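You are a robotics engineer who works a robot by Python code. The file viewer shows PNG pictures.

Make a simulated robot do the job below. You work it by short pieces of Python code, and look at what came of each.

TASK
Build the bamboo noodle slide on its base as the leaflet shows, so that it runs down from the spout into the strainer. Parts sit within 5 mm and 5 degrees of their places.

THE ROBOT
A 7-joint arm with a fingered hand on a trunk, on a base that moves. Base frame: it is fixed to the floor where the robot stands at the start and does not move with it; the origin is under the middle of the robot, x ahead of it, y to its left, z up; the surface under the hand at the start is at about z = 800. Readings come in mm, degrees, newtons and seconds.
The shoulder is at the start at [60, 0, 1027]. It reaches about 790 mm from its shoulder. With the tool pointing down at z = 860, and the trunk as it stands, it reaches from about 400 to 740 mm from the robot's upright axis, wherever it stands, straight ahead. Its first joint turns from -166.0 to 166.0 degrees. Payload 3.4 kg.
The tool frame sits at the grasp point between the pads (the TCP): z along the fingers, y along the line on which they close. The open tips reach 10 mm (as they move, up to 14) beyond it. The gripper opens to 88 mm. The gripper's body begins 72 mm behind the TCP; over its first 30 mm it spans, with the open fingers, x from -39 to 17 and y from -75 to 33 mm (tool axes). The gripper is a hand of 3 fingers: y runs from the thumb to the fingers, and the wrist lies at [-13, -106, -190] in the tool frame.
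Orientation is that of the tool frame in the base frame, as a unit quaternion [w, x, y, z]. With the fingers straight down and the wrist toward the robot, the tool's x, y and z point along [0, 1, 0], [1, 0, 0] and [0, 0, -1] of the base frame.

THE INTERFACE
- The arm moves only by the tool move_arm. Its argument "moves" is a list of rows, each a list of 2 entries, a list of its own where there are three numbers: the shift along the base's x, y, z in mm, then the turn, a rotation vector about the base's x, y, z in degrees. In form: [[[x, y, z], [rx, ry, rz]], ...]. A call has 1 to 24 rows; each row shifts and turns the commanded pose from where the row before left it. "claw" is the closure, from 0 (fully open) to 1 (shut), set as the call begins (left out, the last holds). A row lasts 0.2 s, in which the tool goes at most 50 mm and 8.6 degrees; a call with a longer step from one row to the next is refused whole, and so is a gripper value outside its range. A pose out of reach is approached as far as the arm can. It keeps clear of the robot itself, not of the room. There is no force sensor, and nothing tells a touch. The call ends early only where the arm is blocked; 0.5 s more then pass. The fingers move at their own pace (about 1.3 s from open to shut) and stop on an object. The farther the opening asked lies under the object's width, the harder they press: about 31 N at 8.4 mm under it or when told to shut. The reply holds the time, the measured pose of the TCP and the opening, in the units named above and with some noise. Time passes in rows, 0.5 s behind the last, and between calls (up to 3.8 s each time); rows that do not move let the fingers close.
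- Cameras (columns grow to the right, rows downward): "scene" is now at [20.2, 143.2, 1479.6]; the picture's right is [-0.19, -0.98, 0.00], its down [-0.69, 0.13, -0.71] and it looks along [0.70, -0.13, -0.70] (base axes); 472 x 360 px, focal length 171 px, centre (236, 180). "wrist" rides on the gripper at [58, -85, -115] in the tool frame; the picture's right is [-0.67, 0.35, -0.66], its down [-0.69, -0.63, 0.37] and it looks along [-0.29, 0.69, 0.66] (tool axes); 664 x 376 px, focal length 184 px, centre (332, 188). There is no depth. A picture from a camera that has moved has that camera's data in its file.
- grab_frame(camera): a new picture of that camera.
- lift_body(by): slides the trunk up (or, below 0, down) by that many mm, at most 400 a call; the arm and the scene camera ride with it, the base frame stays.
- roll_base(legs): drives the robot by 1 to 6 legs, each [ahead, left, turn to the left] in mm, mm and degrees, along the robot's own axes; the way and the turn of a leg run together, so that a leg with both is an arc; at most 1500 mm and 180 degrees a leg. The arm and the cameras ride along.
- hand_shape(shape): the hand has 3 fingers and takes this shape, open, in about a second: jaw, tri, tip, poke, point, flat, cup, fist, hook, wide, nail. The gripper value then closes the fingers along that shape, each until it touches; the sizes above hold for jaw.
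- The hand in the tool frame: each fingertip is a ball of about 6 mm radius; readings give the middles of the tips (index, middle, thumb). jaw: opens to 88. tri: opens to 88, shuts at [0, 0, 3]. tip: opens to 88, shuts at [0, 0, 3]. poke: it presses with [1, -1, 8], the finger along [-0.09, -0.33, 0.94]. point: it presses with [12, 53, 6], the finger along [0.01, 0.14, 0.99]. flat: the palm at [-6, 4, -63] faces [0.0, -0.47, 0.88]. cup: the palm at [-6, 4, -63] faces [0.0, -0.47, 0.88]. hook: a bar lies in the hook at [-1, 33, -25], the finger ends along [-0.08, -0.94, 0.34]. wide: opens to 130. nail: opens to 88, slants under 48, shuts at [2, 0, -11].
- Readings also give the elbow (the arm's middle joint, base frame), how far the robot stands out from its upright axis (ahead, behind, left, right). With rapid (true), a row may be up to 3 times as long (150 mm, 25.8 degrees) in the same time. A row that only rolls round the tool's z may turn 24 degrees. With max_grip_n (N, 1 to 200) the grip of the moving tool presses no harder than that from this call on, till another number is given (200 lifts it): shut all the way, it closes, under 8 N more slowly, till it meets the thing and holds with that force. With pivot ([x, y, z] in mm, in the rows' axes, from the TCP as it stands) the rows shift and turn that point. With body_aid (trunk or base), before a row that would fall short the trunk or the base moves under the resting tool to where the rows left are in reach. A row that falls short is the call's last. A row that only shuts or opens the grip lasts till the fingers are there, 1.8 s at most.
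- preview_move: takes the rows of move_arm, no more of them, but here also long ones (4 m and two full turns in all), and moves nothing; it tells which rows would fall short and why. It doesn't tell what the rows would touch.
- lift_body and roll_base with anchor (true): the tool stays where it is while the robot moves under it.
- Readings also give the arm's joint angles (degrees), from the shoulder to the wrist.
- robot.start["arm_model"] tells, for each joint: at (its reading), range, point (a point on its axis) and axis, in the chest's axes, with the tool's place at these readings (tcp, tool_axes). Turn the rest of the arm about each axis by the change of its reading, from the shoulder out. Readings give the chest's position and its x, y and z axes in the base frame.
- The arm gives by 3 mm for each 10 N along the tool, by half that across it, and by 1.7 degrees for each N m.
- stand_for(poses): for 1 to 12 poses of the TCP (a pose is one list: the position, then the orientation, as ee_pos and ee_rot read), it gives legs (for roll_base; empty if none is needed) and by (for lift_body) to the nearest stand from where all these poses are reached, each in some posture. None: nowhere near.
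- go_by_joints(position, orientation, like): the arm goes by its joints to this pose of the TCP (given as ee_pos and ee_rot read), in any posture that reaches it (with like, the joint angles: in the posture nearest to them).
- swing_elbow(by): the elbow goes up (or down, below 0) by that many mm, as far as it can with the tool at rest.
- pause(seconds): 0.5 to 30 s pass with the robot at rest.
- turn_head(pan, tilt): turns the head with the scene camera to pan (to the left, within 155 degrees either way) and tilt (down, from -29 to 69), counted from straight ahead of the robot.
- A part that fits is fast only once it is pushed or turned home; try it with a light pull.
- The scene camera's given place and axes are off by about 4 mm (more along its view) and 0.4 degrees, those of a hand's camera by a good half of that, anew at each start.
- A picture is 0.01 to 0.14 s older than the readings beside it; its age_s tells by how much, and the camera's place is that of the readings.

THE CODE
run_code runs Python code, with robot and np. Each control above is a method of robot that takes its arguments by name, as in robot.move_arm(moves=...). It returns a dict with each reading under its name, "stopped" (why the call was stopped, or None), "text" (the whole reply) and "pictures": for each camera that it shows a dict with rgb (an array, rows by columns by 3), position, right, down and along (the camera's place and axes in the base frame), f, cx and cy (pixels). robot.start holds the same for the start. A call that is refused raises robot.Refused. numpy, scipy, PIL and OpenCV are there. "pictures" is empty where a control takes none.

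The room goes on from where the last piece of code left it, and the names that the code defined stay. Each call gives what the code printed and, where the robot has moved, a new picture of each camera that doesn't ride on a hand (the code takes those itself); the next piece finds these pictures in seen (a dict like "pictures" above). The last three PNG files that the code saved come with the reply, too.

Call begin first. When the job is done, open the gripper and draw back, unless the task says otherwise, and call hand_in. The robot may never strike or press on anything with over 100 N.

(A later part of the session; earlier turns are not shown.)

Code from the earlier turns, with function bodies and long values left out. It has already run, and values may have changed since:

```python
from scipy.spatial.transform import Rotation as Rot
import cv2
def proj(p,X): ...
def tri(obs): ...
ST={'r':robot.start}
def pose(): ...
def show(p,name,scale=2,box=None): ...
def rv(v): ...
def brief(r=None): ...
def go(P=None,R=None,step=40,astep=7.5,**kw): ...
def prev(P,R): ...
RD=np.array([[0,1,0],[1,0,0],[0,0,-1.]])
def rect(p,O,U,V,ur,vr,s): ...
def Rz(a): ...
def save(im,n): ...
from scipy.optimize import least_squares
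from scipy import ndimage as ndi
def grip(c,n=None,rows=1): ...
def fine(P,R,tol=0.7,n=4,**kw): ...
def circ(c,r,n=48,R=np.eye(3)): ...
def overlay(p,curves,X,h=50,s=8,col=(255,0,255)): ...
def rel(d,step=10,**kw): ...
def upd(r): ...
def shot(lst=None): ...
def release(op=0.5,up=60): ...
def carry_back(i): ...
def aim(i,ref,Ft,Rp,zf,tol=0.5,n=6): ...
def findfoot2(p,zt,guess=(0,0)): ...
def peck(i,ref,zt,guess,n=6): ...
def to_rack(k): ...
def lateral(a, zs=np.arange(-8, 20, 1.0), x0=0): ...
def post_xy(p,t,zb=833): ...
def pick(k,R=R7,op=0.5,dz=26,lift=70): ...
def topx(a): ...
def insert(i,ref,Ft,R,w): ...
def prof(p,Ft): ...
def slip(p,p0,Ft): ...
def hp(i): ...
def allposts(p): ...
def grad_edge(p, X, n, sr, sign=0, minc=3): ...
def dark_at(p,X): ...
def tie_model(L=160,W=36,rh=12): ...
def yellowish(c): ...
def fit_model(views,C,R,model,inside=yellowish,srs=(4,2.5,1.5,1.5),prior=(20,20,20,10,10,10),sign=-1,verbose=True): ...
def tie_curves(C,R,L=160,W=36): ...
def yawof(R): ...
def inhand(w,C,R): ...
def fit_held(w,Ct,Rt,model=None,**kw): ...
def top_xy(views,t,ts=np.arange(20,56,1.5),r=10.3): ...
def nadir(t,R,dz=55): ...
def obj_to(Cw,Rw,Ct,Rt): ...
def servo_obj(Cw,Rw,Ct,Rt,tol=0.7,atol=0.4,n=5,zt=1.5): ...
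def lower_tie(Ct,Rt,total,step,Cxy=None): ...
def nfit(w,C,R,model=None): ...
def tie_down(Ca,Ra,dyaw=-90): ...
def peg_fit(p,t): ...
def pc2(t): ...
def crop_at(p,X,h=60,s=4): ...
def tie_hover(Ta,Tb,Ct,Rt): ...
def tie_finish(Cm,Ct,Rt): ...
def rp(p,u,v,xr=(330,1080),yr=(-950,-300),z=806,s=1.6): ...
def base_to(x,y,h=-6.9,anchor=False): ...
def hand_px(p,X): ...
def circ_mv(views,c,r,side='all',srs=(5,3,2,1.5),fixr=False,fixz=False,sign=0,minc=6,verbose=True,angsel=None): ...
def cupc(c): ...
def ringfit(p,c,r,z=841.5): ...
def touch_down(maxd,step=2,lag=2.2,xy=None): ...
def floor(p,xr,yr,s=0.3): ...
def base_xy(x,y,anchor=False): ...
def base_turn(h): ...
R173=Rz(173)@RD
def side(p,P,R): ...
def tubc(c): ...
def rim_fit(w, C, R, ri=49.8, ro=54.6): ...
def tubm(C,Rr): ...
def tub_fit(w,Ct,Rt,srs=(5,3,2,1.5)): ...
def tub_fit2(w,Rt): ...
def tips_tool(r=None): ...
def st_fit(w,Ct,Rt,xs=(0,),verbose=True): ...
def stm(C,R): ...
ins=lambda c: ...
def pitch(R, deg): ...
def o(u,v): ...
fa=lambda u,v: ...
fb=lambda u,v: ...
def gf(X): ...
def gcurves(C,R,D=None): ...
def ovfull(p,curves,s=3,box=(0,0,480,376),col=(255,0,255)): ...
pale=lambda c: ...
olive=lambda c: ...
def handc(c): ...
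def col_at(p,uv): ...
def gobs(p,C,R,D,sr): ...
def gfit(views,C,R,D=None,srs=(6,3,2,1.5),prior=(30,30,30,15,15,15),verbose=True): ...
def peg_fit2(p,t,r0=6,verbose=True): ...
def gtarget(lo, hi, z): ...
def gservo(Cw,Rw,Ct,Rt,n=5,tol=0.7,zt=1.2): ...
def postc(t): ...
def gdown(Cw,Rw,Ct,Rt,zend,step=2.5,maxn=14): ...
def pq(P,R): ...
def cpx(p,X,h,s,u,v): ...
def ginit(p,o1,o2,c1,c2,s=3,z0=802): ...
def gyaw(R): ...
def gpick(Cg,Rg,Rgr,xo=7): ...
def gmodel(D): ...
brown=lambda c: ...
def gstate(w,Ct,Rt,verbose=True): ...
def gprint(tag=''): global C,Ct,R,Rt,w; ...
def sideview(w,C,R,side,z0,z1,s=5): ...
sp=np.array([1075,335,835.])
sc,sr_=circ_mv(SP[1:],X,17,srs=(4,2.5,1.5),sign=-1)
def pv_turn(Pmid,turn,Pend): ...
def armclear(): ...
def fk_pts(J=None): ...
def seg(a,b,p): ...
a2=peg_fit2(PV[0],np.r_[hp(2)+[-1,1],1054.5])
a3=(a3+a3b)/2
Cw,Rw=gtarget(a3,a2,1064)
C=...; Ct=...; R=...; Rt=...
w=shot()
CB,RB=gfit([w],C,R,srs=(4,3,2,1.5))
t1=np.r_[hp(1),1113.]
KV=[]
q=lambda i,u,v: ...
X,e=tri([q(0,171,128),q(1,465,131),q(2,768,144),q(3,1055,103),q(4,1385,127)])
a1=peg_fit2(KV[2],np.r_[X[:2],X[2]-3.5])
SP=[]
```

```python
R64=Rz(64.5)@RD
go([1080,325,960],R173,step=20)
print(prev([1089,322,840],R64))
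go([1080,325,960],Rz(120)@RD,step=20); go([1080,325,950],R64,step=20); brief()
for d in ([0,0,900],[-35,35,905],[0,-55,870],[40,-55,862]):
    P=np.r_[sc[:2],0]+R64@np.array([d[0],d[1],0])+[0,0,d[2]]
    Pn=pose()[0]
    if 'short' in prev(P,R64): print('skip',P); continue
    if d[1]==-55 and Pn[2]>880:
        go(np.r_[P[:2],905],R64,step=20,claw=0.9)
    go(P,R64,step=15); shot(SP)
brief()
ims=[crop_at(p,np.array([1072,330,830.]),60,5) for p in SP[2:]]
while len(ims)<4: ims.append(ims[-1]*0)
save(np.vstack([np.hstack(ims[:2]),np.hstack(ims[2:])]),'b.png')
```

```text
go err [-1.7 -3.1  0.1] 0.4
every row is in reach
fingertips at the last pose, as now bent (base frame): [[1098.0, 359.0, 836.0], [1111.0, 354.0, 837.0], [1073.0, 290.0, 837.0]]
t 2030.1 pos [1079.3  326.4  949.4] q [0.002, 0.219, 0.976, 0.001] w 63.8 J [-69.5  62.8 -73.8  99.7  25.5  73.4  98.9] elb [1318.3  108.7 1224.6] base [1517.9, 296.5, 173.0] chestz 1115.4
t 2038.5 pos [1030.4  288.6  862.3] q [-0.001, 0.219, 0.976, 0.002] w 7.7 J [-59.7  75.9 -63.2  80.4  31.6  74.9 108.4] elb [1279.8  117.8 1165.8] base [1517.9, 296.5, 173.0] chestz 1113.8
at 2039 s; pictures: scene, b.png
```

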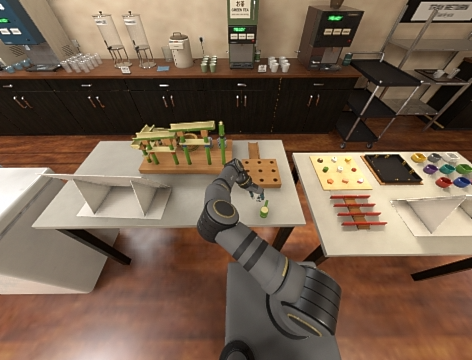

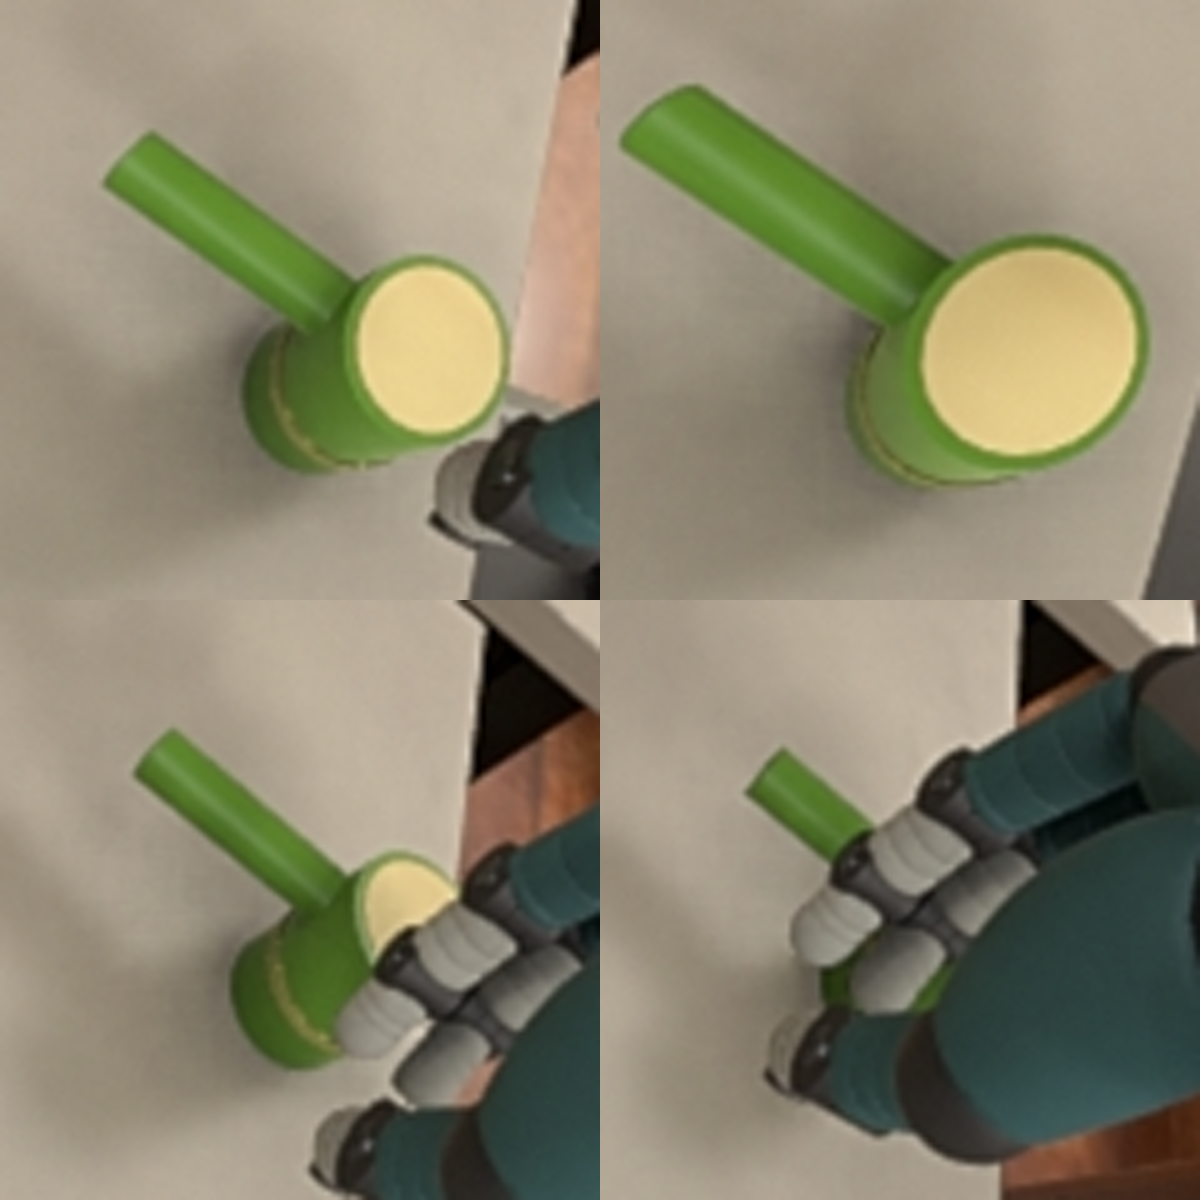

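```python
SD=dict(H=48.5,rb=19.7,rd=16.7,rn=6.5,z0=36.,sl=-5.,L=68.)
green=lambda c:(c[...,1]>1.15*c[...,0])&(c[...,2]<0.66*c[...,1])&(c[...,1]>35)
def smodel(D,cam):
    # cam: camera position in the spout's frame
    M=[];N=[];T=[];K=[]; z=np.array([0,0,1.])
    def add(m,n,t,k): M.append(m);N.append(n);T.append(t);K.append(k)
    az=np.arctan2(cam[1],cam[0]); dh=np.hypot(cam[0],cam[1]); half=np.arccos(min(0.99,19.7/dh))
    for an in np.radians(np.arange(0,360,10)):
        u=np.array([np.cos(an),np.sin(an),0]); add(u*D['rd']+z*D['H'],u,np.cross(z,u),'d')
    for an in az+np.linspace(-0.85,0.85,18)*half:
        u=np.array([np.cos(an),np.sin(an),0]); add(u*D['rb']+z*0.5,u,np.cross(z,u),'b')
    for sg in (1,-1):
        an=az+sg*half; u=np.array([np.cos(an),np.sin(an),0])
        for h in (3,6,9,20,24,28,32,36,40,44): add(u*D['rb']+z*h,u,z,'s')
    s=np.radians(D['sl']); a=np.array([np.cos(s),0,np.sin(s)]); o=z*D['z0']; v=cam-o; v-=a*(v@a); d=np.linalg.norm(v); v/=d; b=np.cross(a,v); c=D['rn']/d
    for sg in (1,-1):
        u=v*c+sg*b*np.sqrt(1-c*c)
        for l in np.arange(28,65,3.): add(o+a*l+u*D['rn'],u,a,'n')
    return np.array(M),np.array(N),np.array(T),np.array(K)
def sobs(p,C,R,D,sr):
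    M,N,T,K=smodel(D,R.T@(p['position']-C)); X=C+M@R.T; uv=proj(p,X); t=proj(p,X+T@R.T)-uv; t/=np.linalg.norm(t,axis=1)[:,None]
    n=np.stack([-t[:,1],t[:,0]],1); n*=np.sign((n*(proj(p,X+0.3*N@R.T)-uv)).sum(1))[:,None]
    ss=np.arange(-sr-1,sr+1.01,0.2); U=uv[:,None]+ss[None,:,None]*n[:,None]
    ok=(U.min((1,2))>3)&(U[...,0].max(1)<661)&(U[...,1].max(1)<373)
    col=ndi.gaussian_filter1d(col_at(p,U),1.5,axis=1,mode='nearest'); g=np.gradient(col,axis=1)*5
    m=np.where((K=='d')[:,None],-g[...,0],g[...,0]*0.7+g[...,2]*0.7)
    k=np.argmax(m[:,5:-5],1)+5; mm=m[np.arange(len(k)),k]; ok&=(k>5)&(k<len(ss)-6)&(mm>10)
    E=uv+n*ss[k][:,None]; ci=col_at(p,E-1.8*n); co=col_at(p,E+1.8*n); c1=col_at(p,E+1.1*n)
    ok&=np.where(K=='d',pale(ci)&(c1[:,1]>c1[:,0])&(c1[:,2]<0.6*c1[:,1]),green(ci)&~green(co)&~handc(co))
    return np.where(ok)[0],E[ok],n[ok],K
def sfit(views,C,R,D=None,srs=(5,3,2,1.5),prior=(10,10,10,10,10,10),verbose=True):
    D=D or SD; C=np.array(C,float); C0=C.copy(); R0=R.copy(); prior=np.array(prior,float)
    for sr in srs:
        obs=[sobs(p,C,R,D,sr) for p in views]; Ms=[smodel(D,R.T@(p['position']-C))[0] for p in views]
        def f(x):
            Rn=R@rv(x[3:]); Cn=C+R@x[:3]
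            return np.r_[np.concatenate([((proj(p,Cn+M[i]@Rn.T)-E)*n).sum(1) for p,M,(i,E,n,K) in zip(views,Ms,obs) if len(i)]),R0.T@(Cn-C0)/prior[:3],np.degrees(Rot.from_matrix(R0.T@Rn).as_rotvec())/prior[3:]]
        so=least_squares(f,np.zeros(6),loss='soft_l1',f_scale=0.3); C=C+R@so.x[:3]; R=R@rv(so.x[3:])
    cnt={}
    for i,E,n,K in obs:
        for k in K[i]: cnt[str(k)]=cnt.get(str(k),0)+1
    sfit.good=(np.abs(so.fun[:-6])<0.4).sum(); sfit.cnt=cnt
    if verbose: print('spout',C,'ypr',np.round(Rot.from_matrix(R).as_euler('ZYX',degrees=True),2).tolist(),cnt,'med %.2f'%np.median(np.abs(so.fun[:-6])))
    return C,R
def scurves(p,C,R):
    M,N,T,K=smodel(SD,R.T@(p['position']-C)); X=C+M@R.T
    s=X[K=='s']; n=X[K=='n']; d=X[K=='d']
    return [np.r_[d,d[:1]],X[K=='b'],s[:10],s[10:],n[:13],n[13:]]
SV=SP[:5]
Cs,Rs=sfit(SV,np.r_[sc[:2],802],Rz(154.5),srs=(7,5,3),prior=(10,10,0.5,0.1,0.1,10))
keys=['H','rb','rd','rn','z0','sl']
for it in range(4):
    Cs[2]=802; Rs=Rz(gyaw(Rs))
    fits=[sfit([p],Cs,Rs,prior=(0.4,0.4,0.4,0.05,0.05,0.05),srs=(4,3),verbose=False) for p in SV]
    obs=[sobs(p,c,r,SD,3.5 if it<2 else 2) for p,(c,r) in zip(SV,fits)]
    def f(x):
        D=dict(SD)
        for k,v in zip(keys,x): D[k]=SD[k]+v
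        g=x[6:9]; Rn=Rs@rv([0,0,g[2]]); Cn=Cs+np.r_[g[:2],0]; out=[]
        for j,(p,(i,E,n,K),(c,r)) in enumerate(zip(SV,obs,fits)):
            e=x[9+3*j:12+3*j]; M=smodel(D,r.T@(p['position']-c))[0]
            out+=[((proj(p,Cn+e+M[i]@Rn.T)-E)*n).sum(1),e/0.8*0.8]
        return np.r_[np.concatenate(out),x[:6]*0.05]
    so=least_squares(f,np.zeros(9+3*len(SV)),loss='soft_l1',f_scale=0.5)
    for k,v in zip(keys,so.x): SD[k]+=float(v)
    Rs=Rs@rv([0,0,so.x[8]]); Cs=Cs+np.r_[so.x[6:8],0]
print({k:round(v,2) for k,v in SD.items()},Cs,gyaw(Rs),np.median(np.abs(so.fun)))
ims=[]
for p in SV:
    c,r=sfit([p],Cs,Rs,srs=(3,2,1.5)); ims.append(overlay(p,scurves(p,c,r),np.array([1072,330,830.]),65,3))
save(np.vstack([np.hstack(ims[:3]),np.hstack(ims[3:]+[ims[0]*0])]),'b.png')
```

```text
spout [1089.4  321.7  802.3] ypr [154.26, 0.02, 0.0] {'d': 138, 'b': 67, 's': 44, 'n': 130} med 0.62
{'H': 49.57, 'rb': 19.15, 'rd': 16.4, 'rn': 6.74, 'z0': 37.78, 'sl': -7.78, 'L': 68.0} [1090.3  321.4  802. ] 154.04240336129777 0.16203389369373114
spout [1089.9  321.9  802.9] ypr [153.96, 0.73, -0.37] {'d': 36, 'b': 18, 's': 20, 'n': 26} med 0.09
spout [1089.1  321.1  800.9] ypr [154.02, -0.11, -0.26] {'d': 34, 'b': 14, 's': 7, 'n': 26} med 0.11
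spout [1091.5  320.7  801.2] ypr [154.29, -0.45, 0.0] {'d': 23, 'b': 14, 's': 10, 'n': 26} med 0.11
spout [1089.7  323.9  802.9] ypr [155.17, -1.82, -1.92] {'d': 36, 'b': 2, 's': 6, 'n': 26} med 0.13
spout [1090.2  321.1  803.8] ypr [152.79, 0.4, -3.39] {'d': 7, 'b': 18, 's': 2, 'n': 26} med 0.12
at 2039 s; pictures: b.png
```

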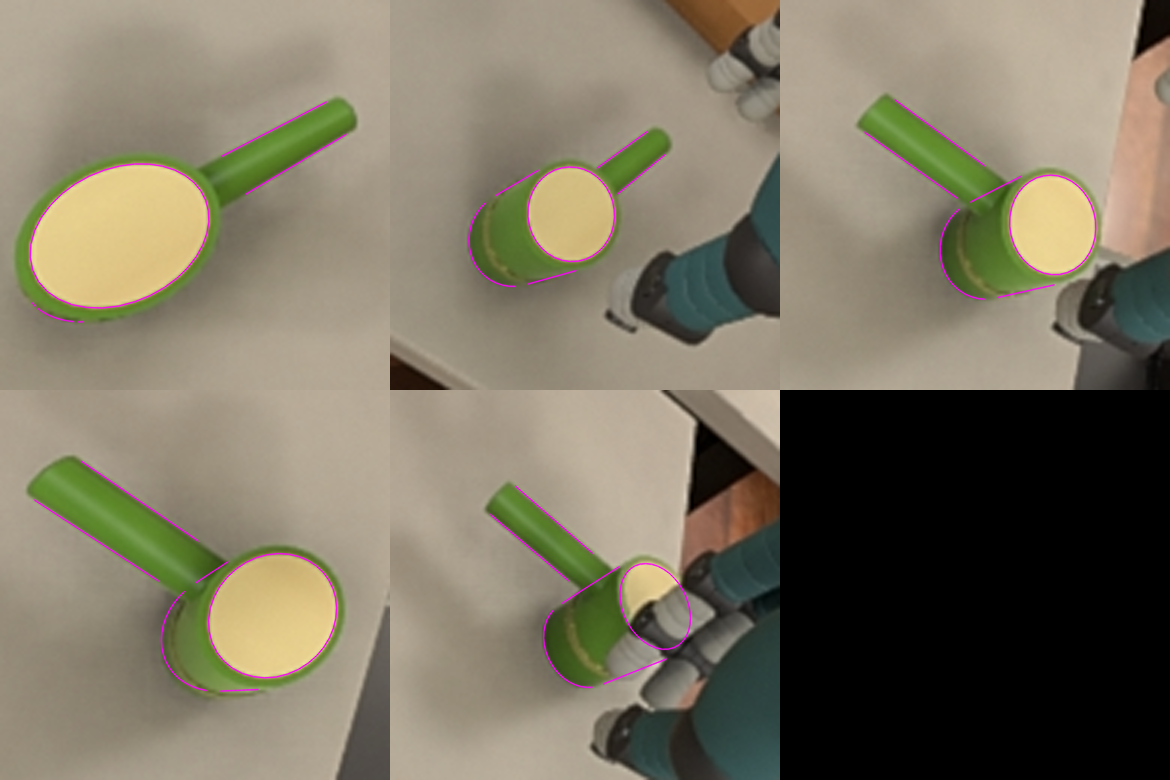

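```python
def sstate(w,Ct,Rt,verbose=True,prior=(4,4,4,4,4,6)):
    C,R=sfit([w],w['P']+w['R']@Ct,w['R']@Rt,srs=(5,3,2,1.5),prior=prior,verbose=False)
    Ct=w['R'].T@(C-w['P']); Rt=w['R'].T@R
    if verbose: print('spout',C,'ypr',np.round(Rot.from_matrix(R).as_euler('ZYX',degrees=True),2).tolist(),'tool',Ct,sfit.good,sfit.cnt,'w',ST['r']['grip_width'])
    return C,R,Ct,Rt
R64=Rz(154.04-90)@RD
rel([0,0,45],15)
G=np.r_[Cs[:2],839.5]
go(G+[0,0,60],R64,step=20,claw=0.34); go(G+[0,0,30],R64,step=12); fine(G+[0,0,30],R64)
w=shot(); C,R=sfit([w],Cs,Rs,prior=(5,5,0.5,0.1,0.1,3),srs=(4,3,2)); off=w['P']-pose()[0]; print(off)
G=np.r_[C[:2]-off[:2]*0.5,839.5]
go(G,R64,step=6); print(fine(G,R64))
grip(0.5); r=grip(0.635,rows=2); print(r['grip_width'],r['fingertips'])
w=shot(); C,R,Ct,Rt=sstate(w,w['R'].T@(C-w['P']),w['R'].T@R); i1=overlay(w,scurves(w,C,R),C+R@[20,0,25],75,4)
rel([0,0,6],3); w=shot(); C,R,Ct,Rt=sstate(w,Ct,Rt)
rel([0,0,14],4); w=shot(); C,R,Ct,Rt=sstate(w,Ct,Rt)
save(np.hstack([i1,overlay(w,scurves(w,C,R),C+R@[20,0,25],75,4)]),'b.png'); brief()
```

```text
spout [1089.6  320.9  802. ] ypr [154.24, -0.01, 0.0] {'d': 25, 'b': 16, 's': 5, 'n': 26} med 0.10
[-0.3  0.4 -0.6]
[ 0.1 -0.2  0.1]
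31.2 [[7.4, 23.2, 4.0], [-7.2, 22.4, 3.6], [-0.3, -24.0, 2.6]]
spout [1089.6  320.2  802. ] ypr [153.35, -0.27, -0.06] tool [-0.1  0.4 38.6] 56 {'d': 15, 'b': 16, 's': 3, 'n': 26} w 33.2
spout [1090.7  318.4  808.6] ypr [153.23, 2.63, 0.54] tool [-1.7  0.  38.1] 57 {'d': 16, 'b': 17, 's': 3, 'n': 26} w 33.5
spout [1091.2  319.1  822. ] ypr [153.18, 2.2, 0.72] tool [-1.1 -0.1 38.6] 56 {'d': 15, 'b': 16, 's': 2, 'n': 26} w 31.8
t 2056.4 pos [1091.3  320.9  860.9] q [-0.002, 0.225, 0.974, 0.001] w 31.8 J [-67.7  70.8 -64.4 101.1  32.5  64.8 103.5] elb [1310.8  102.8 1188.9] base [1517.9, 296.5, 173.0] chestz 1114.1
at 2056 s; pictures: scene, b.png
```

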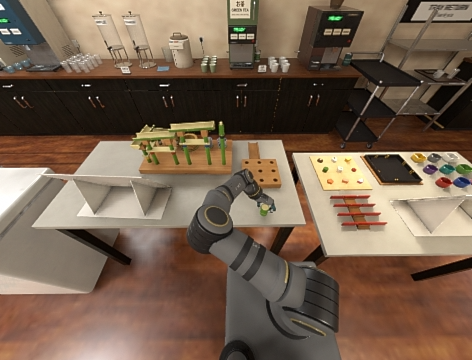

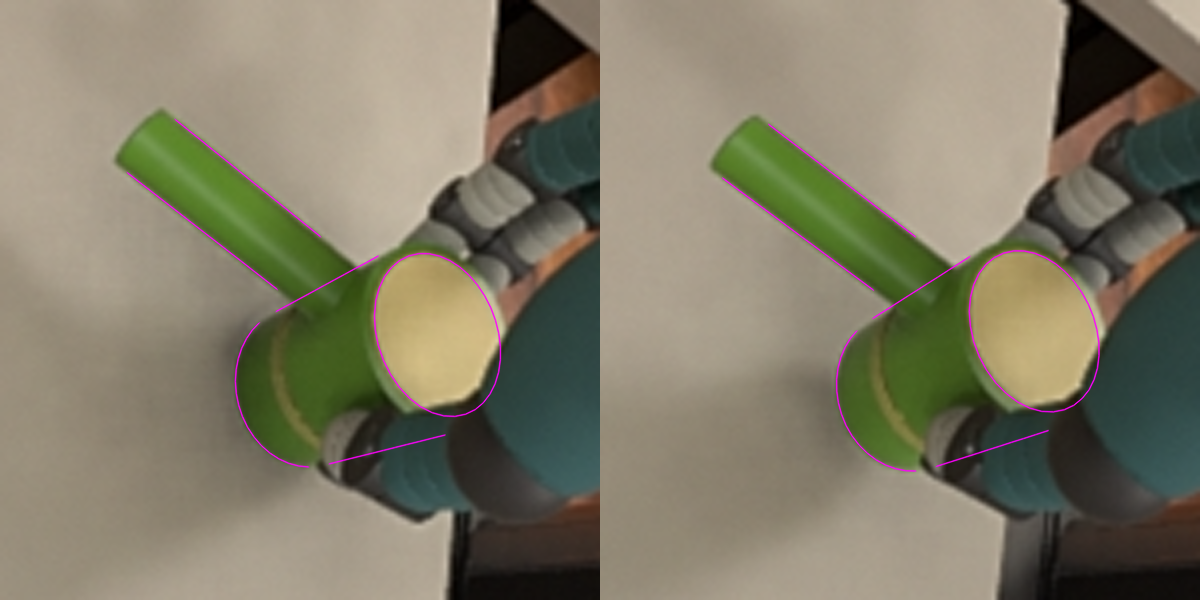

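```python
go([1070,320,980],R64,step=18)
go([1040,320,1080],Rz(120)@RD,step=20,astep=5); go([1030,320,1175],R173,step=20,astep=5)
w=shot(); C,R,Ct,Rt=sstate(w,Ct,Rt)
base_xy(1383,200); brief()
go([800,225,1175],R173,step=20)
KV=[]
for P in ([700,222,1165],[685,222,1150]):
    t=prev(P,R173)
    if 'short' in t: print('skip',P); continue
    go(P,R173,step=18); shot(KV); b=peg_fit2(KV[-1],np.r_[a1[:2],1110.])
w=KV[-1]; C,R,Ct,Rt=sstate(w,Ct,Rt); brief()
CB2,RB2=gfit(KV,CB,RB,srs=(6,4,3,2))
show(w,'a.png',2)
```

```text
go err [-2.  -2.8  1.5] 0.4
go err [ 1.4  2.  -1.9] 0.4
spout [1033.1  320.5 1137. ] ypr [-98.41, 3.11, -0.58] tool [-1.6  0.3 38.9] 59 {'d': 21, 'b': 17, 's': 1, 'n': 25} w 30.9
base [1388.2, 202.0, 173.3] tcp [899.4, 222.9, 1176.3] [-123.0, 10.0, -125.3, 103.6, 11.7, 45.7, -5.4]
t 2066.4 pos [ 899.4  222.9 1176.3] q [-0.001, -0.665, 0.747, -0.002] w 30.9 J [-123.    10.  -125.3  103.6   11.7   45.7   -5.4] elb [1311.1  172.6 1375.4] base [1388.2, 202.0, 173.3] chestz 1113.8
skip [700, 222, 1165]
skip [685, 222, 1150]
Traceback (most recent call last):
  File "code212", line 11, in <module>
    w=KV[-1]; C,R,Ct,Rt=sstate(w,Ct,Rt); brief()
      ~~^^^^
IndexError: list index out of range
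at 2068 s; pictures: scene
```

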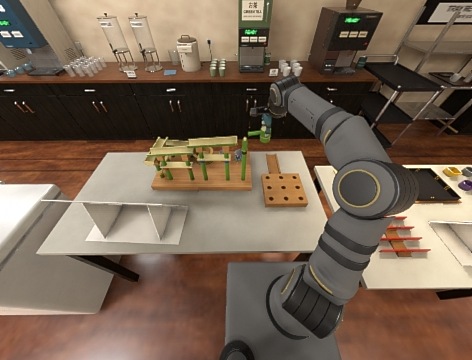

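```python
base_xy(1375,190); brief()
for P in ([700,222,1160],[710,222,1155],[720,222,1155],[746,153,1165],[746,153,1135]): print(P,prev(P,R173).split('\n')[0][:200])
```

```text
base [1375.8, 192.2, 173.4] tcp [785.8, 211.4, 1174.7] [-142.8, -26.1, -121.7, 76.9, -36.0, 54.3, 23.9]
t 2069.0 pos [ 785.8  211.4 1174.7] q [0.001, -0.662, 0.75, -0.001] w 30.9 J [-142.8  -26.1 -121.7   76.9  -36.    54.3   23.9] elb [1197.5  265.7 1343.4] base [1375.8, 192.2, 173.4] chestz 1115.0
[700, 222, 1160] every row is in reach
[710, 222, 1155] every row is in reach
[720, 222, 1155] every row is in reach
[746, 153, 1165] every row is in reach
[746, 153, 1135] every row is in reach
at 2069 s; pictures: scene
```

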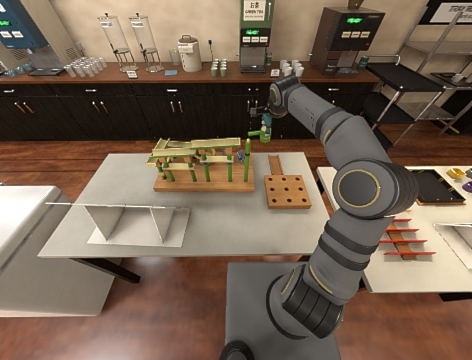

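```python
KV=[]; bs=[]
for P in ([705,222,1165],[695,220,1155],[702,216,1160]):
    t=prev(P,R173)
    if 'short' in t: print('skip',P); continue
    go(P,R173,step=18); shot(KV); bs.append(peg_fit2(KV[-1],np.r_[a1[:2],1110.]))
w=KV[-1]; C,R,Ct,Rt=sstate(w,Ct,Rt); brief()
b1=np.mean(bs,0); b1[2]=1113.5
save(np.hstack([overlay(p,postc(b1),b1,40,5) for p in KV]),'b.png')
show(w,'a.png',2)
```

```text
go err [1.5 0.1 3. ] 0.2
peg [744.3 154.4] r 7.26 29 sd 0.40 cam off [37.9  1. ]
peg [745.  153.3] r 7.23 35 sd 0.31 cam off [28.5 -1.7]
peg [746.2 152.8] r 7.17 28 sd 0.27 cam off [34.9 -5.7]
spout [ 702.7  217.1 1120.1] ypr [-98.27, 4.01, -1.05] tool [-2.1  0.7 39.1] 50 {'d': 22, 'b': 17, 'n': 13} w 30.9
t 2074.9 pos [ 702.3  215.7 1159.7] q [-0.001, -0.664, 0.748, 0.001] w 30.9 J [-162.   -51.1 -119.8   43.   -56.    66.2   20.6] elb [1108.8  257.7 1264.7] base [1375.9, 192.2, 173.4] chestz 1114.6
at 2075 s; pictures: scene, b.png, a.png
```

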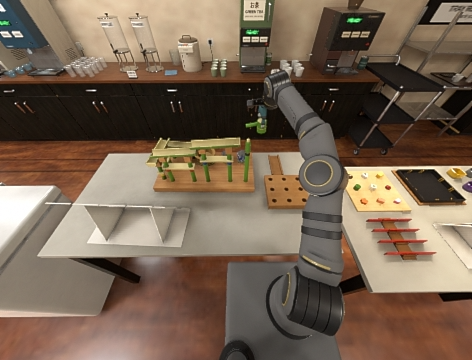

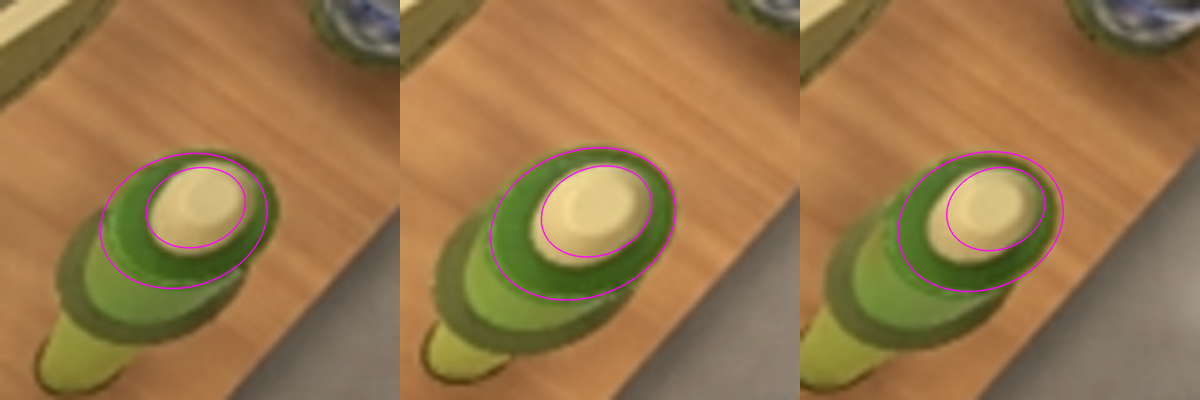

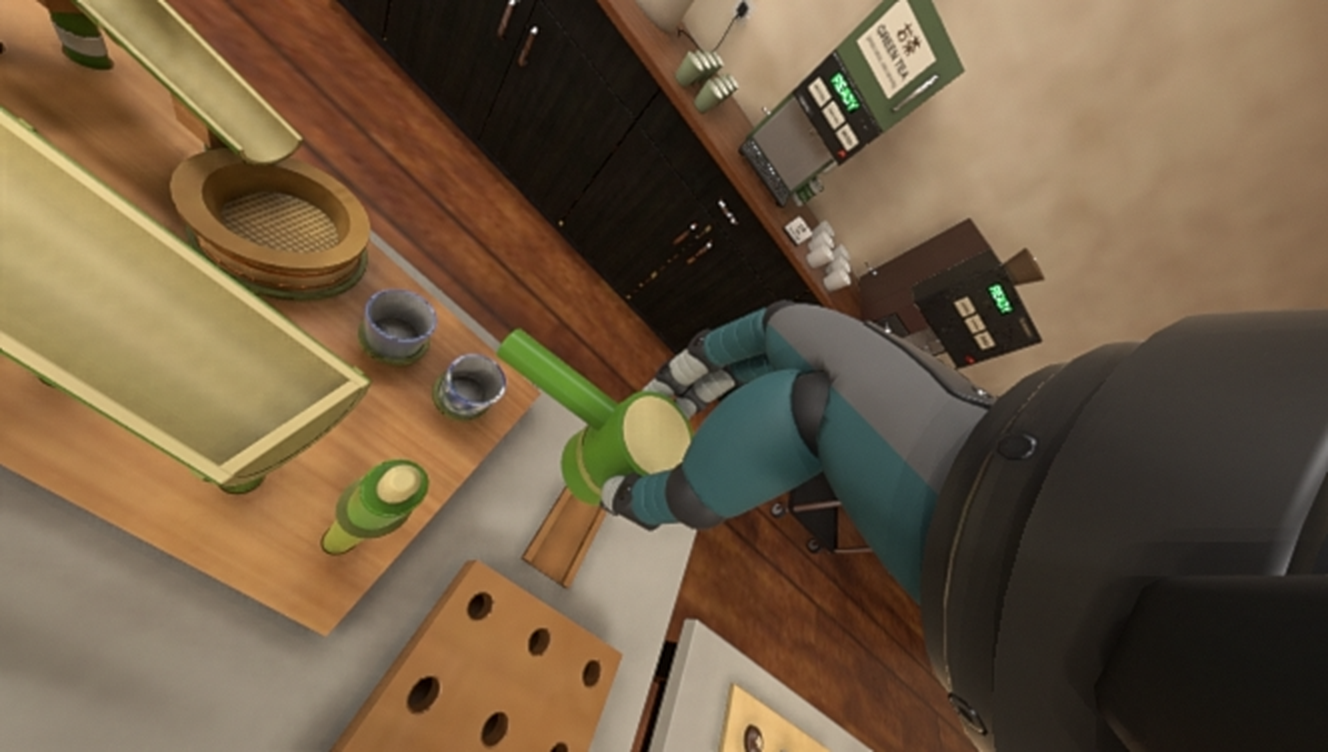

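```python
def sservo(Cw,Rw,Ct,Rt,n=6,tol=0.7,zt=1.5):
    for it in range(n):
        w=shot(); C,R,Ct,Rt=sstate(w,Ct,Rt,False,prior=(2,2,2,2,2,3)); e=Cw-C; ea=np.degrees(Rot.from_matrix(Rw@R.T).as_rotvec())
        print(' sservo',e,np.round(ea,2).tolist(),'tool',Ct,sfit.good)
        if np.linalg.norm(e[:2])<tol and abs(e[2])<zt and np.abs(ea).max()<0.9: break
        if it<n-1: upd(robot.move_arm(moves=[[(e*0.8).tolist(),(ea*0.7).tolist()]],pivot=(w['R']@Ct).tolist()))
    return w,C,R,Ct,Rt
Cw=np.r_[b1[:2],1120]; Rw=Rz(-97.5)
rel([0,0,15],10)
P,Rr=obj_to(np.r_[Cw[:2],1135],Rw,Ct,Rt); go(P,Rr,step=15)
w=shot(); C,R,Ct,Rt=sstate(w,Ct,Rt); i1=overlay(w,scurves(w,C,R)+postc(b1),C+R@[20,0,15],75,4)
rel([0,0,-10],5)
w,C,R,Ct,Rt=sservo(Cw,Rw,Ct,Rt)
save(np.hstack([i1,overlay(w,scurves(w,C,R)+postc(b1),C+R@[20,0,15],75,4)]),'b.png'); brief()
```

```text
spout [ 748.8  154.8 1136.3] ypr [-98.64, 1.41, 0.46] tool [-3.4  0.6 39.1] 45 {'d': 25, 'b': 10, 's': 2, 'n': 16} w 30.9
 sservo [-4.7 -0.5 -4.2] [-1.08, 0.66, 1.05] tool [-3.1  0.4 38.8] 55
 sservo [-0.7 -1.3 -2.4] [-0.67, 0.23, -0.19] tool [-3.   0.3 38.8] 48
 sservo [-0.5  1.4  1.3] [0.21, 0.09, -0.29] tool [-2.6  0.3 38.9] 54
 sservo [0.6 0.  0.4] [0.28, -0.01, -0.11] tool [-2.5  0.3 38.8] 49
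t 2083.1 pos [ 743.8  154.2 1159. ] q [-0.029, -0.671, 0.74, -0.035] w 30.9 J [-151.8  -44.2 -109.5   64.6  -56.4   62.    34.3] elb [1135.9  278.5 1293. ] base [1375.9, 192.2, 173.4] chestz 1115.0
at 2083 s; pictures: scene, b.png
```

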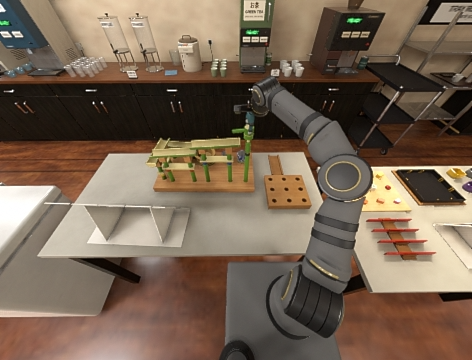

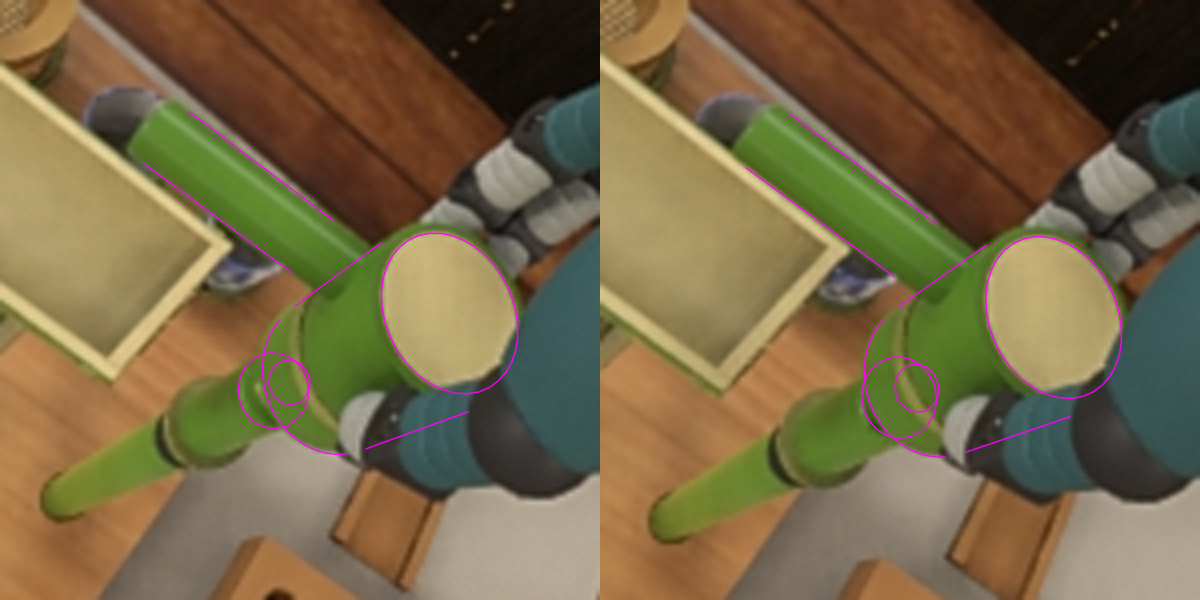

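```python
def sdown(Cw,Rw,Ct,Rt,zend,step=2.5,maxn=14):
    Ct0=Ct.copy(); Rt0=Rt.copy(); w=shot(); C,R,Ct,Rt=sstate(w,Ct,Rt,False,prior=(2,2,2,2,2,3)); z0=C[2]; cmd=0
    for i in range(maxn):
        e=Cw-C; rel(np.r_[np.clip(0.5*e[:2],-1,1),-step],step); cmd+=step
        w=shot(); C,R,Ct,Rt=sstate(w,Ct,Rt,False,prior=(2,2,2,2,2,3)); ea=Rot.from_matrix(Rw.T@R).as_euler('ZYX',degrees=True); da=np.degrees(Rot.from_matrix(Rt0.T@Rt).magnitude())
        lag=cmd-(z0-C[2])
        print('z %.1f'%C[2],'dxy',(C-Cw)[:2],'ypr',np.round(ea,1).tolist(),'slip',Ct-Ct0,'rot %.1f'%da,'lag %.1f'%lag,sfit.good)
        if lag>3 or da>4 or C[2]<zend: break
    return w,C,R,Ct,Rt
w,C,R,Ct,Rt=sdown(Cw,Rw,Ct,Rt,1085)
save(overlay(w,scurves(w,C,R)+postc(b1),C+R@[20,0,5],90,5),'b.png'); brief()
```

```text
z 1118.0 dxy [-0.7  0.3] ypr [-0.2, 0.1, 0.0] slip [-0.3  0.   0.1] rot 0.6 lag 1.0 53
z 1115.6 dxy [-1.4 -1.1] ypr [-0.3, -0.1, 0.1] slip [-0.3  0.   0.1] rot 0.6 lag 1.1 55
z 1113.6 dxy [0.3 0.2] ypr [-0.4, -0.1, 0.0] slip [-0.1 -0.1 -0.1] rot 0.5 lag 1.6 52
z 1112.3 dxy [-0.7  1.1] ypr [-0.1, -0.1, -0.0] slip [ 0.1 -0.1 -0.2] rot 0.3 lag 2.9 51
z 1109.0 dxy [ 0.3 -1.3] ypr [-0.0, -0.2, -0.1] slip [-0.1 -0.1 -0.2] rot 0.2 lag 2.0 53
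z 1105.7 dxy [0.3 0.6] ypr [-0.1, -0.1, 0.1] slip [-0.1 -0.1 -0. ] rot 0.3 lag 1.3 55
z 1103.3 dxy [ 0.1 -1.1] ypr [0.2, 0.0, -0.0] slip [-0.2 -0.  -0. ] rot 0.3 lag 1.3 59
z 1101.0 dxy [-0.8 -0.2] ypr [0.0, -0.1, -0.0] slip [-0.2  0.   0. ] rot 0.3 lag 1.5 56
z 1100.5 dxy [-1.2  0.6] ypr [-0.1, 0.4, -0.2] slip [-0.3  0.1 -1.3] rot 0.8 lag 3.5 55
t 2096.2 pos [ 743.   153.9 1137.6] q [-0.029, -0.671, 0.74, -0.035] w 30.9 J [-150.2  -44.6 -110.2   68.9  -57.4   58.5   36.3] elb [1137.8  283.1 1291.2] base [1375.9, 192.2, 173.4] chestz 1115.0
at 2096 s; pictures: scene, b.png
```

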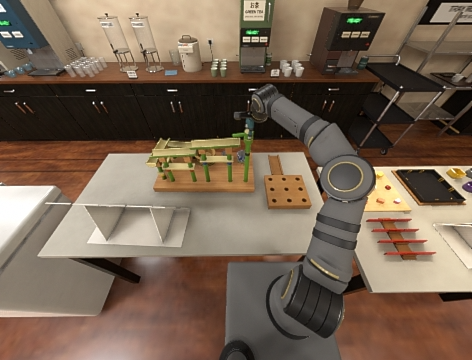

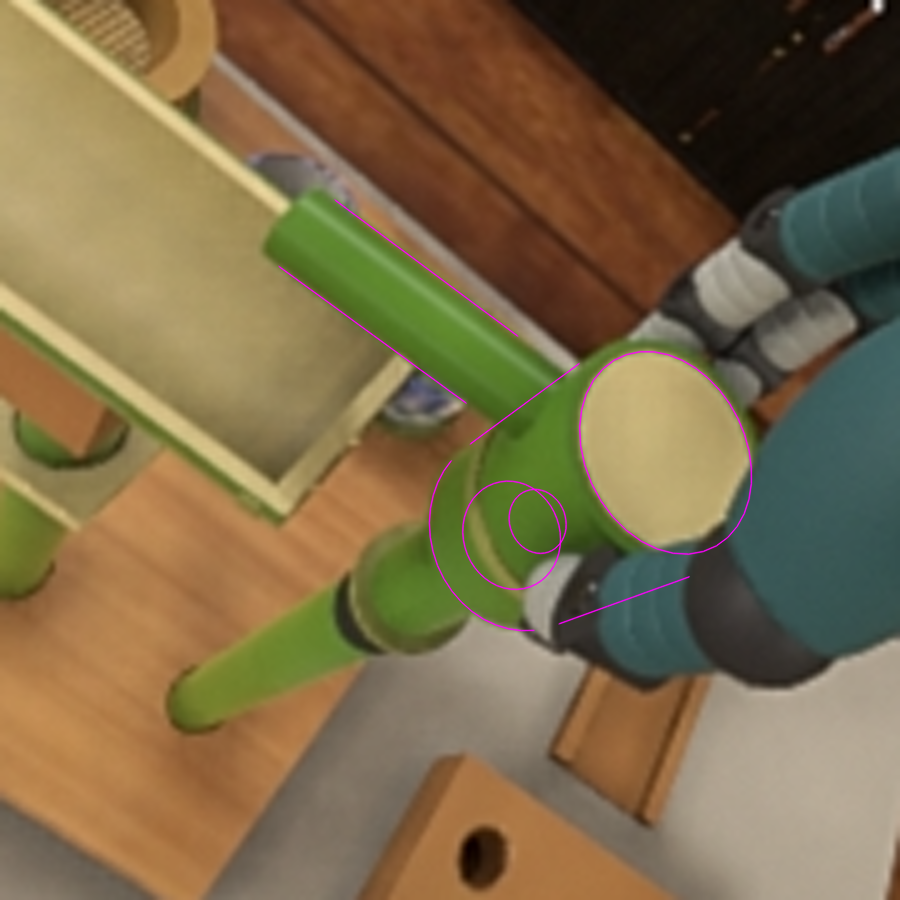

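```python
for d in ([2,0,-0.5],[0,-1.5,0],[-1.5,0,0],[0,1.5,0],[1,-0.5,0]):
    rel(d,3); w=shot(); C,R,Ct,Rt=sstate(w,Ct,Rt,prior=(2,2,2,2,2,3))
```

```text
spout [ 747.1  153.6 1100.7] ypr [-97.74, 0.38, -0.38] tool [-2.6  0.6 36.6] 58 {'d': 24, 'b': 10, 's': 2, 'n': 26} w 30.9
spout [ 747.9  150.8 1100.1] ypr [-97.85, 0.76, -0.45] tool [-2.8  0.7 36.4] 55 {'d': 24, 'b': 10, 's': 3, 'n': 26} w 30.9
spout [ 746.3  153.1 1101.2] ypr [-97.87, 0.77, -0.21] tool [-2.8  0.4 36.4] 54 {'d': 24, 'b': 8, 's': 3, 'n': 26} w 30.9
spout [ 745.4  154.3 1100.2] ypr [-97.79, 0.65, -0.21] tool [-2.7  0.4 36.5] 54 {'d': 24, 'b': 8, 's': 3, 'n': 24} w 30.9
spout [ 746.5  154.1 1100.7] ypr [-97.88, 0.39, -0.36] tool [-2.6  0.5 36.5] 54 {'d': 24, 'b': 8, 's': 3, 'n': 24} w 30.9
at 2102 s; pictures: scene
```

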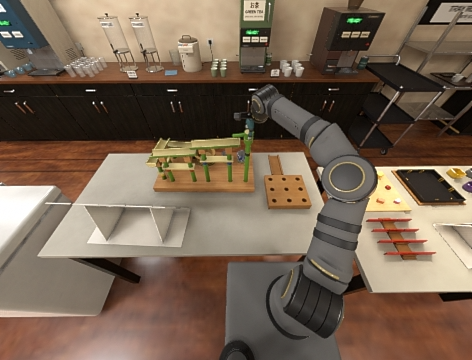

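```python
rel([-0.5,-0.3,1.2],2)
grip(0.58); grip(0.5); grip(0.36)
w=shot(); C,R=sfit([w],C,R,srs=(4,3,2,1.5),prior=(3,3,3,3,3,6))
rel([0,0,12],4); rel([0,0,25],10)
V=[]; shot(V)
for P in ([735,185,1185],[800,170,1180],[830,130,1175]):
    if 'short' in prev(P,R173): print('skip',P); continue
    go(P,R173,step=18); shot(V)
CS,RS=sfit(V,C,R,srs=(4,3,2,1.5),prior=(3,3,3,3,3,6))
for p in V: sfit([p],CS,RS,srs=(3,2,1.5),prior=(2,2,2,1,1,6))
ims=[overlay(p,scurves(p,CS,RS),CS+RS@[25,0,15],75,3) for p in V]
while len(ims)<4: ims.append(ims[-1]*0)
save(np.vstack([np.hstack(ims[:2]),np.hstack(ims[2:])]),'b.png'); brief()
```

```text
spout [ 744.   153.8 1099.9] ypr [-97.72, 0.49, -0.32] {'d': 29, 'b': 10, 's': 4, 'n': 24} med 0.11
spout [ 743.6  154.5 1098.5] ypr [-97.86, 0.84, -0.28] {'d': 104, 'b': 25, 's': 13, 'n': 64} med 0.30
spout [ 743.9  153.9 1099.7] ypr [-97.91, 0.93, -0.31] {'d': 34, 'b': 5, 's': 5, 'n': 18} med 0.12
spout [ 743.8  154.4 1099.9] ypr [-97.7, 0.87, -0.74] {'d': 36, 's': 3, 'n': 25} med 0.12
spout [ 743.7  154.7 1098.6] ypr [-97.79, 0.63, -0.37] {'d': 24, 'b': 9, 's': 5, 'n': 13} med 0.12
spout [ 745.   154.2 1098.5] ypr [-98.27, 0.6, -0.18] {'d': 9, 'b': 12, 's': 2, 'n': 9} med 0.19
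t 2112.9 pos [ 830.5  129.2 1174.3] q [0.002, -0.663, 0.749, 0.003] w 55.2 J [-133.7  -25.7  -97.9   89.3  -50.6   58.7   44.1] elb [1215.7  266.6 1350. ] base [1375.9, 192.2, 173.4] chestz 1115.0
at 2113 s; pictures: scene, b.png
```

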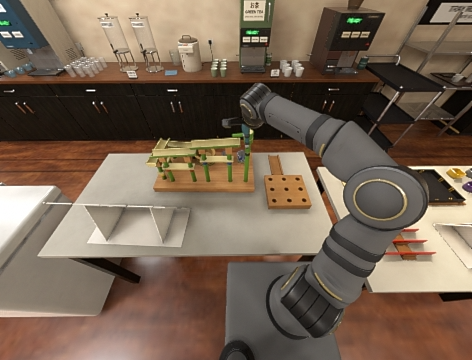

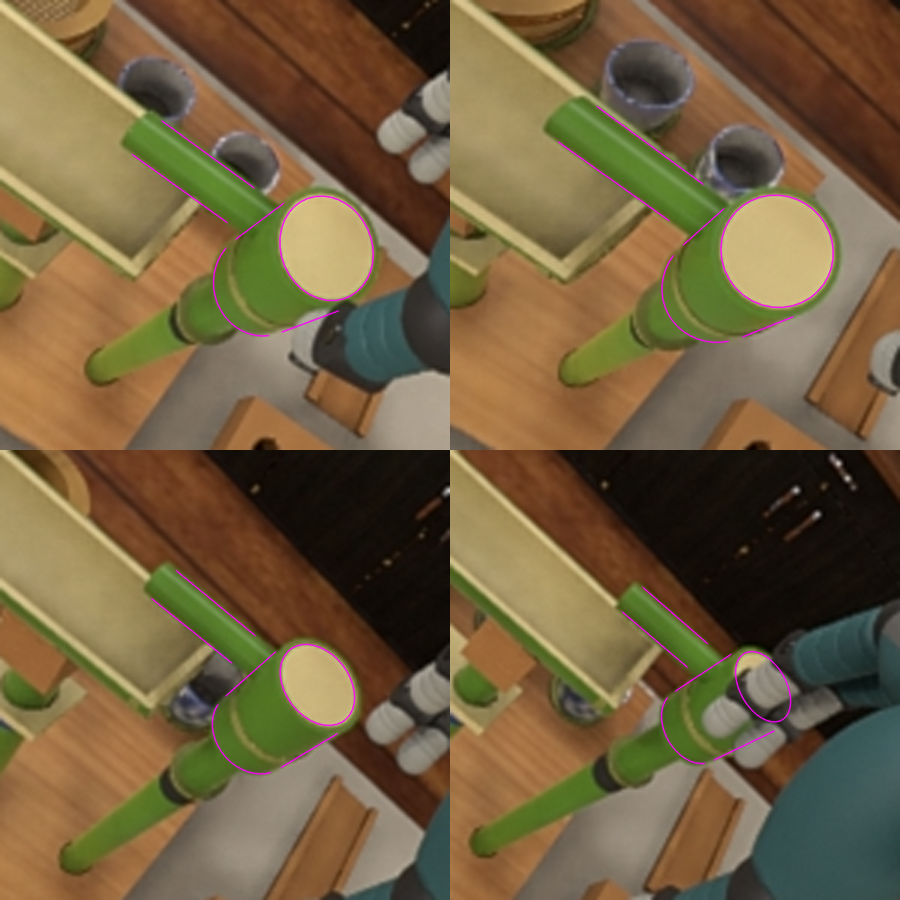

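```python
go([900,140,1180],R173,step=20,claw=0.9)
base_xy(1480,120); brief()
Rp=pitch(R173,35)
F=[]
for P in ([880,230,1060],[870,200,980]):
    t=prev(P,Rp); print(t.split('\n')[0][:150])
    if 'short' in t: continue
    go(P,Rp,step=22,astep=6); shot(F); brief()
u=Rz(82.5)[:,0]
def rowview(p,O,u,ur,zr,s):
    im=rect(p,np.r_[O[:2],0],u,np.array([0,0,1.]),ur,zr,s).copy()
    for z in range(int(zr[0])//20*20+20,int(zr[1]),20): cv2.line(im,(0,int((zr[1]-z)*s)),(12,int((zr[1]-z)*s)),(255,0,255),1); cv2.putText(im,str(z),(14,int((zr[1]-z)*s)+4),0,0.4,(255,0,255),1)
    return im
for p,n in zip(F,('a.png','b.png')): save(rowview(p,CB,u,(-330,190),(790,1170),2.6),n)
```

```text
base [1478.4, 115.7, 173.2] tcp [1006.8, 68.3, 1179.7] [-96.4, -24.1, -63.3, 105.5, -46.6, 57.8, 45.2]
t 2115.9 pos [1006.8   68.3 1179.7] q [0.001, -0.663, 0.749, -0.001] w 7.4 J [-96.4 -24.1 -63.3 105.5 -46.6  57.8  45.2] elb [1388.5  212.5 1359.9] base [1478.4, 115.7, 173.2] chestz 1114.2
every row is in reach
t 2120.8 pos [ 880.7  232.5 1059.9] q [-0.201, -0.632, 0.713, 0.226] w 7.4 J [ 11.5  18.4   2.2 117.  -18.4 -28.4  12.8] elb [1308.8  159.9 1349.9] base [1478.3, 115.7, 173.2] chestz 1114.9
every row is in reach
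t 2122.7 pos [869.8 198.3 980.8] q [-0.197, -0.633, 0.715, 0.223] w 7.4 J [  4.5  31.1   0.8 116.2  -5.4 -39.    2.7] elb [1257.9  153.6 1322.1] base [1478.3, 115.7, 173.2] chestz 1114.9
at 2123 s; pictures: scene, a.png, b.png
```

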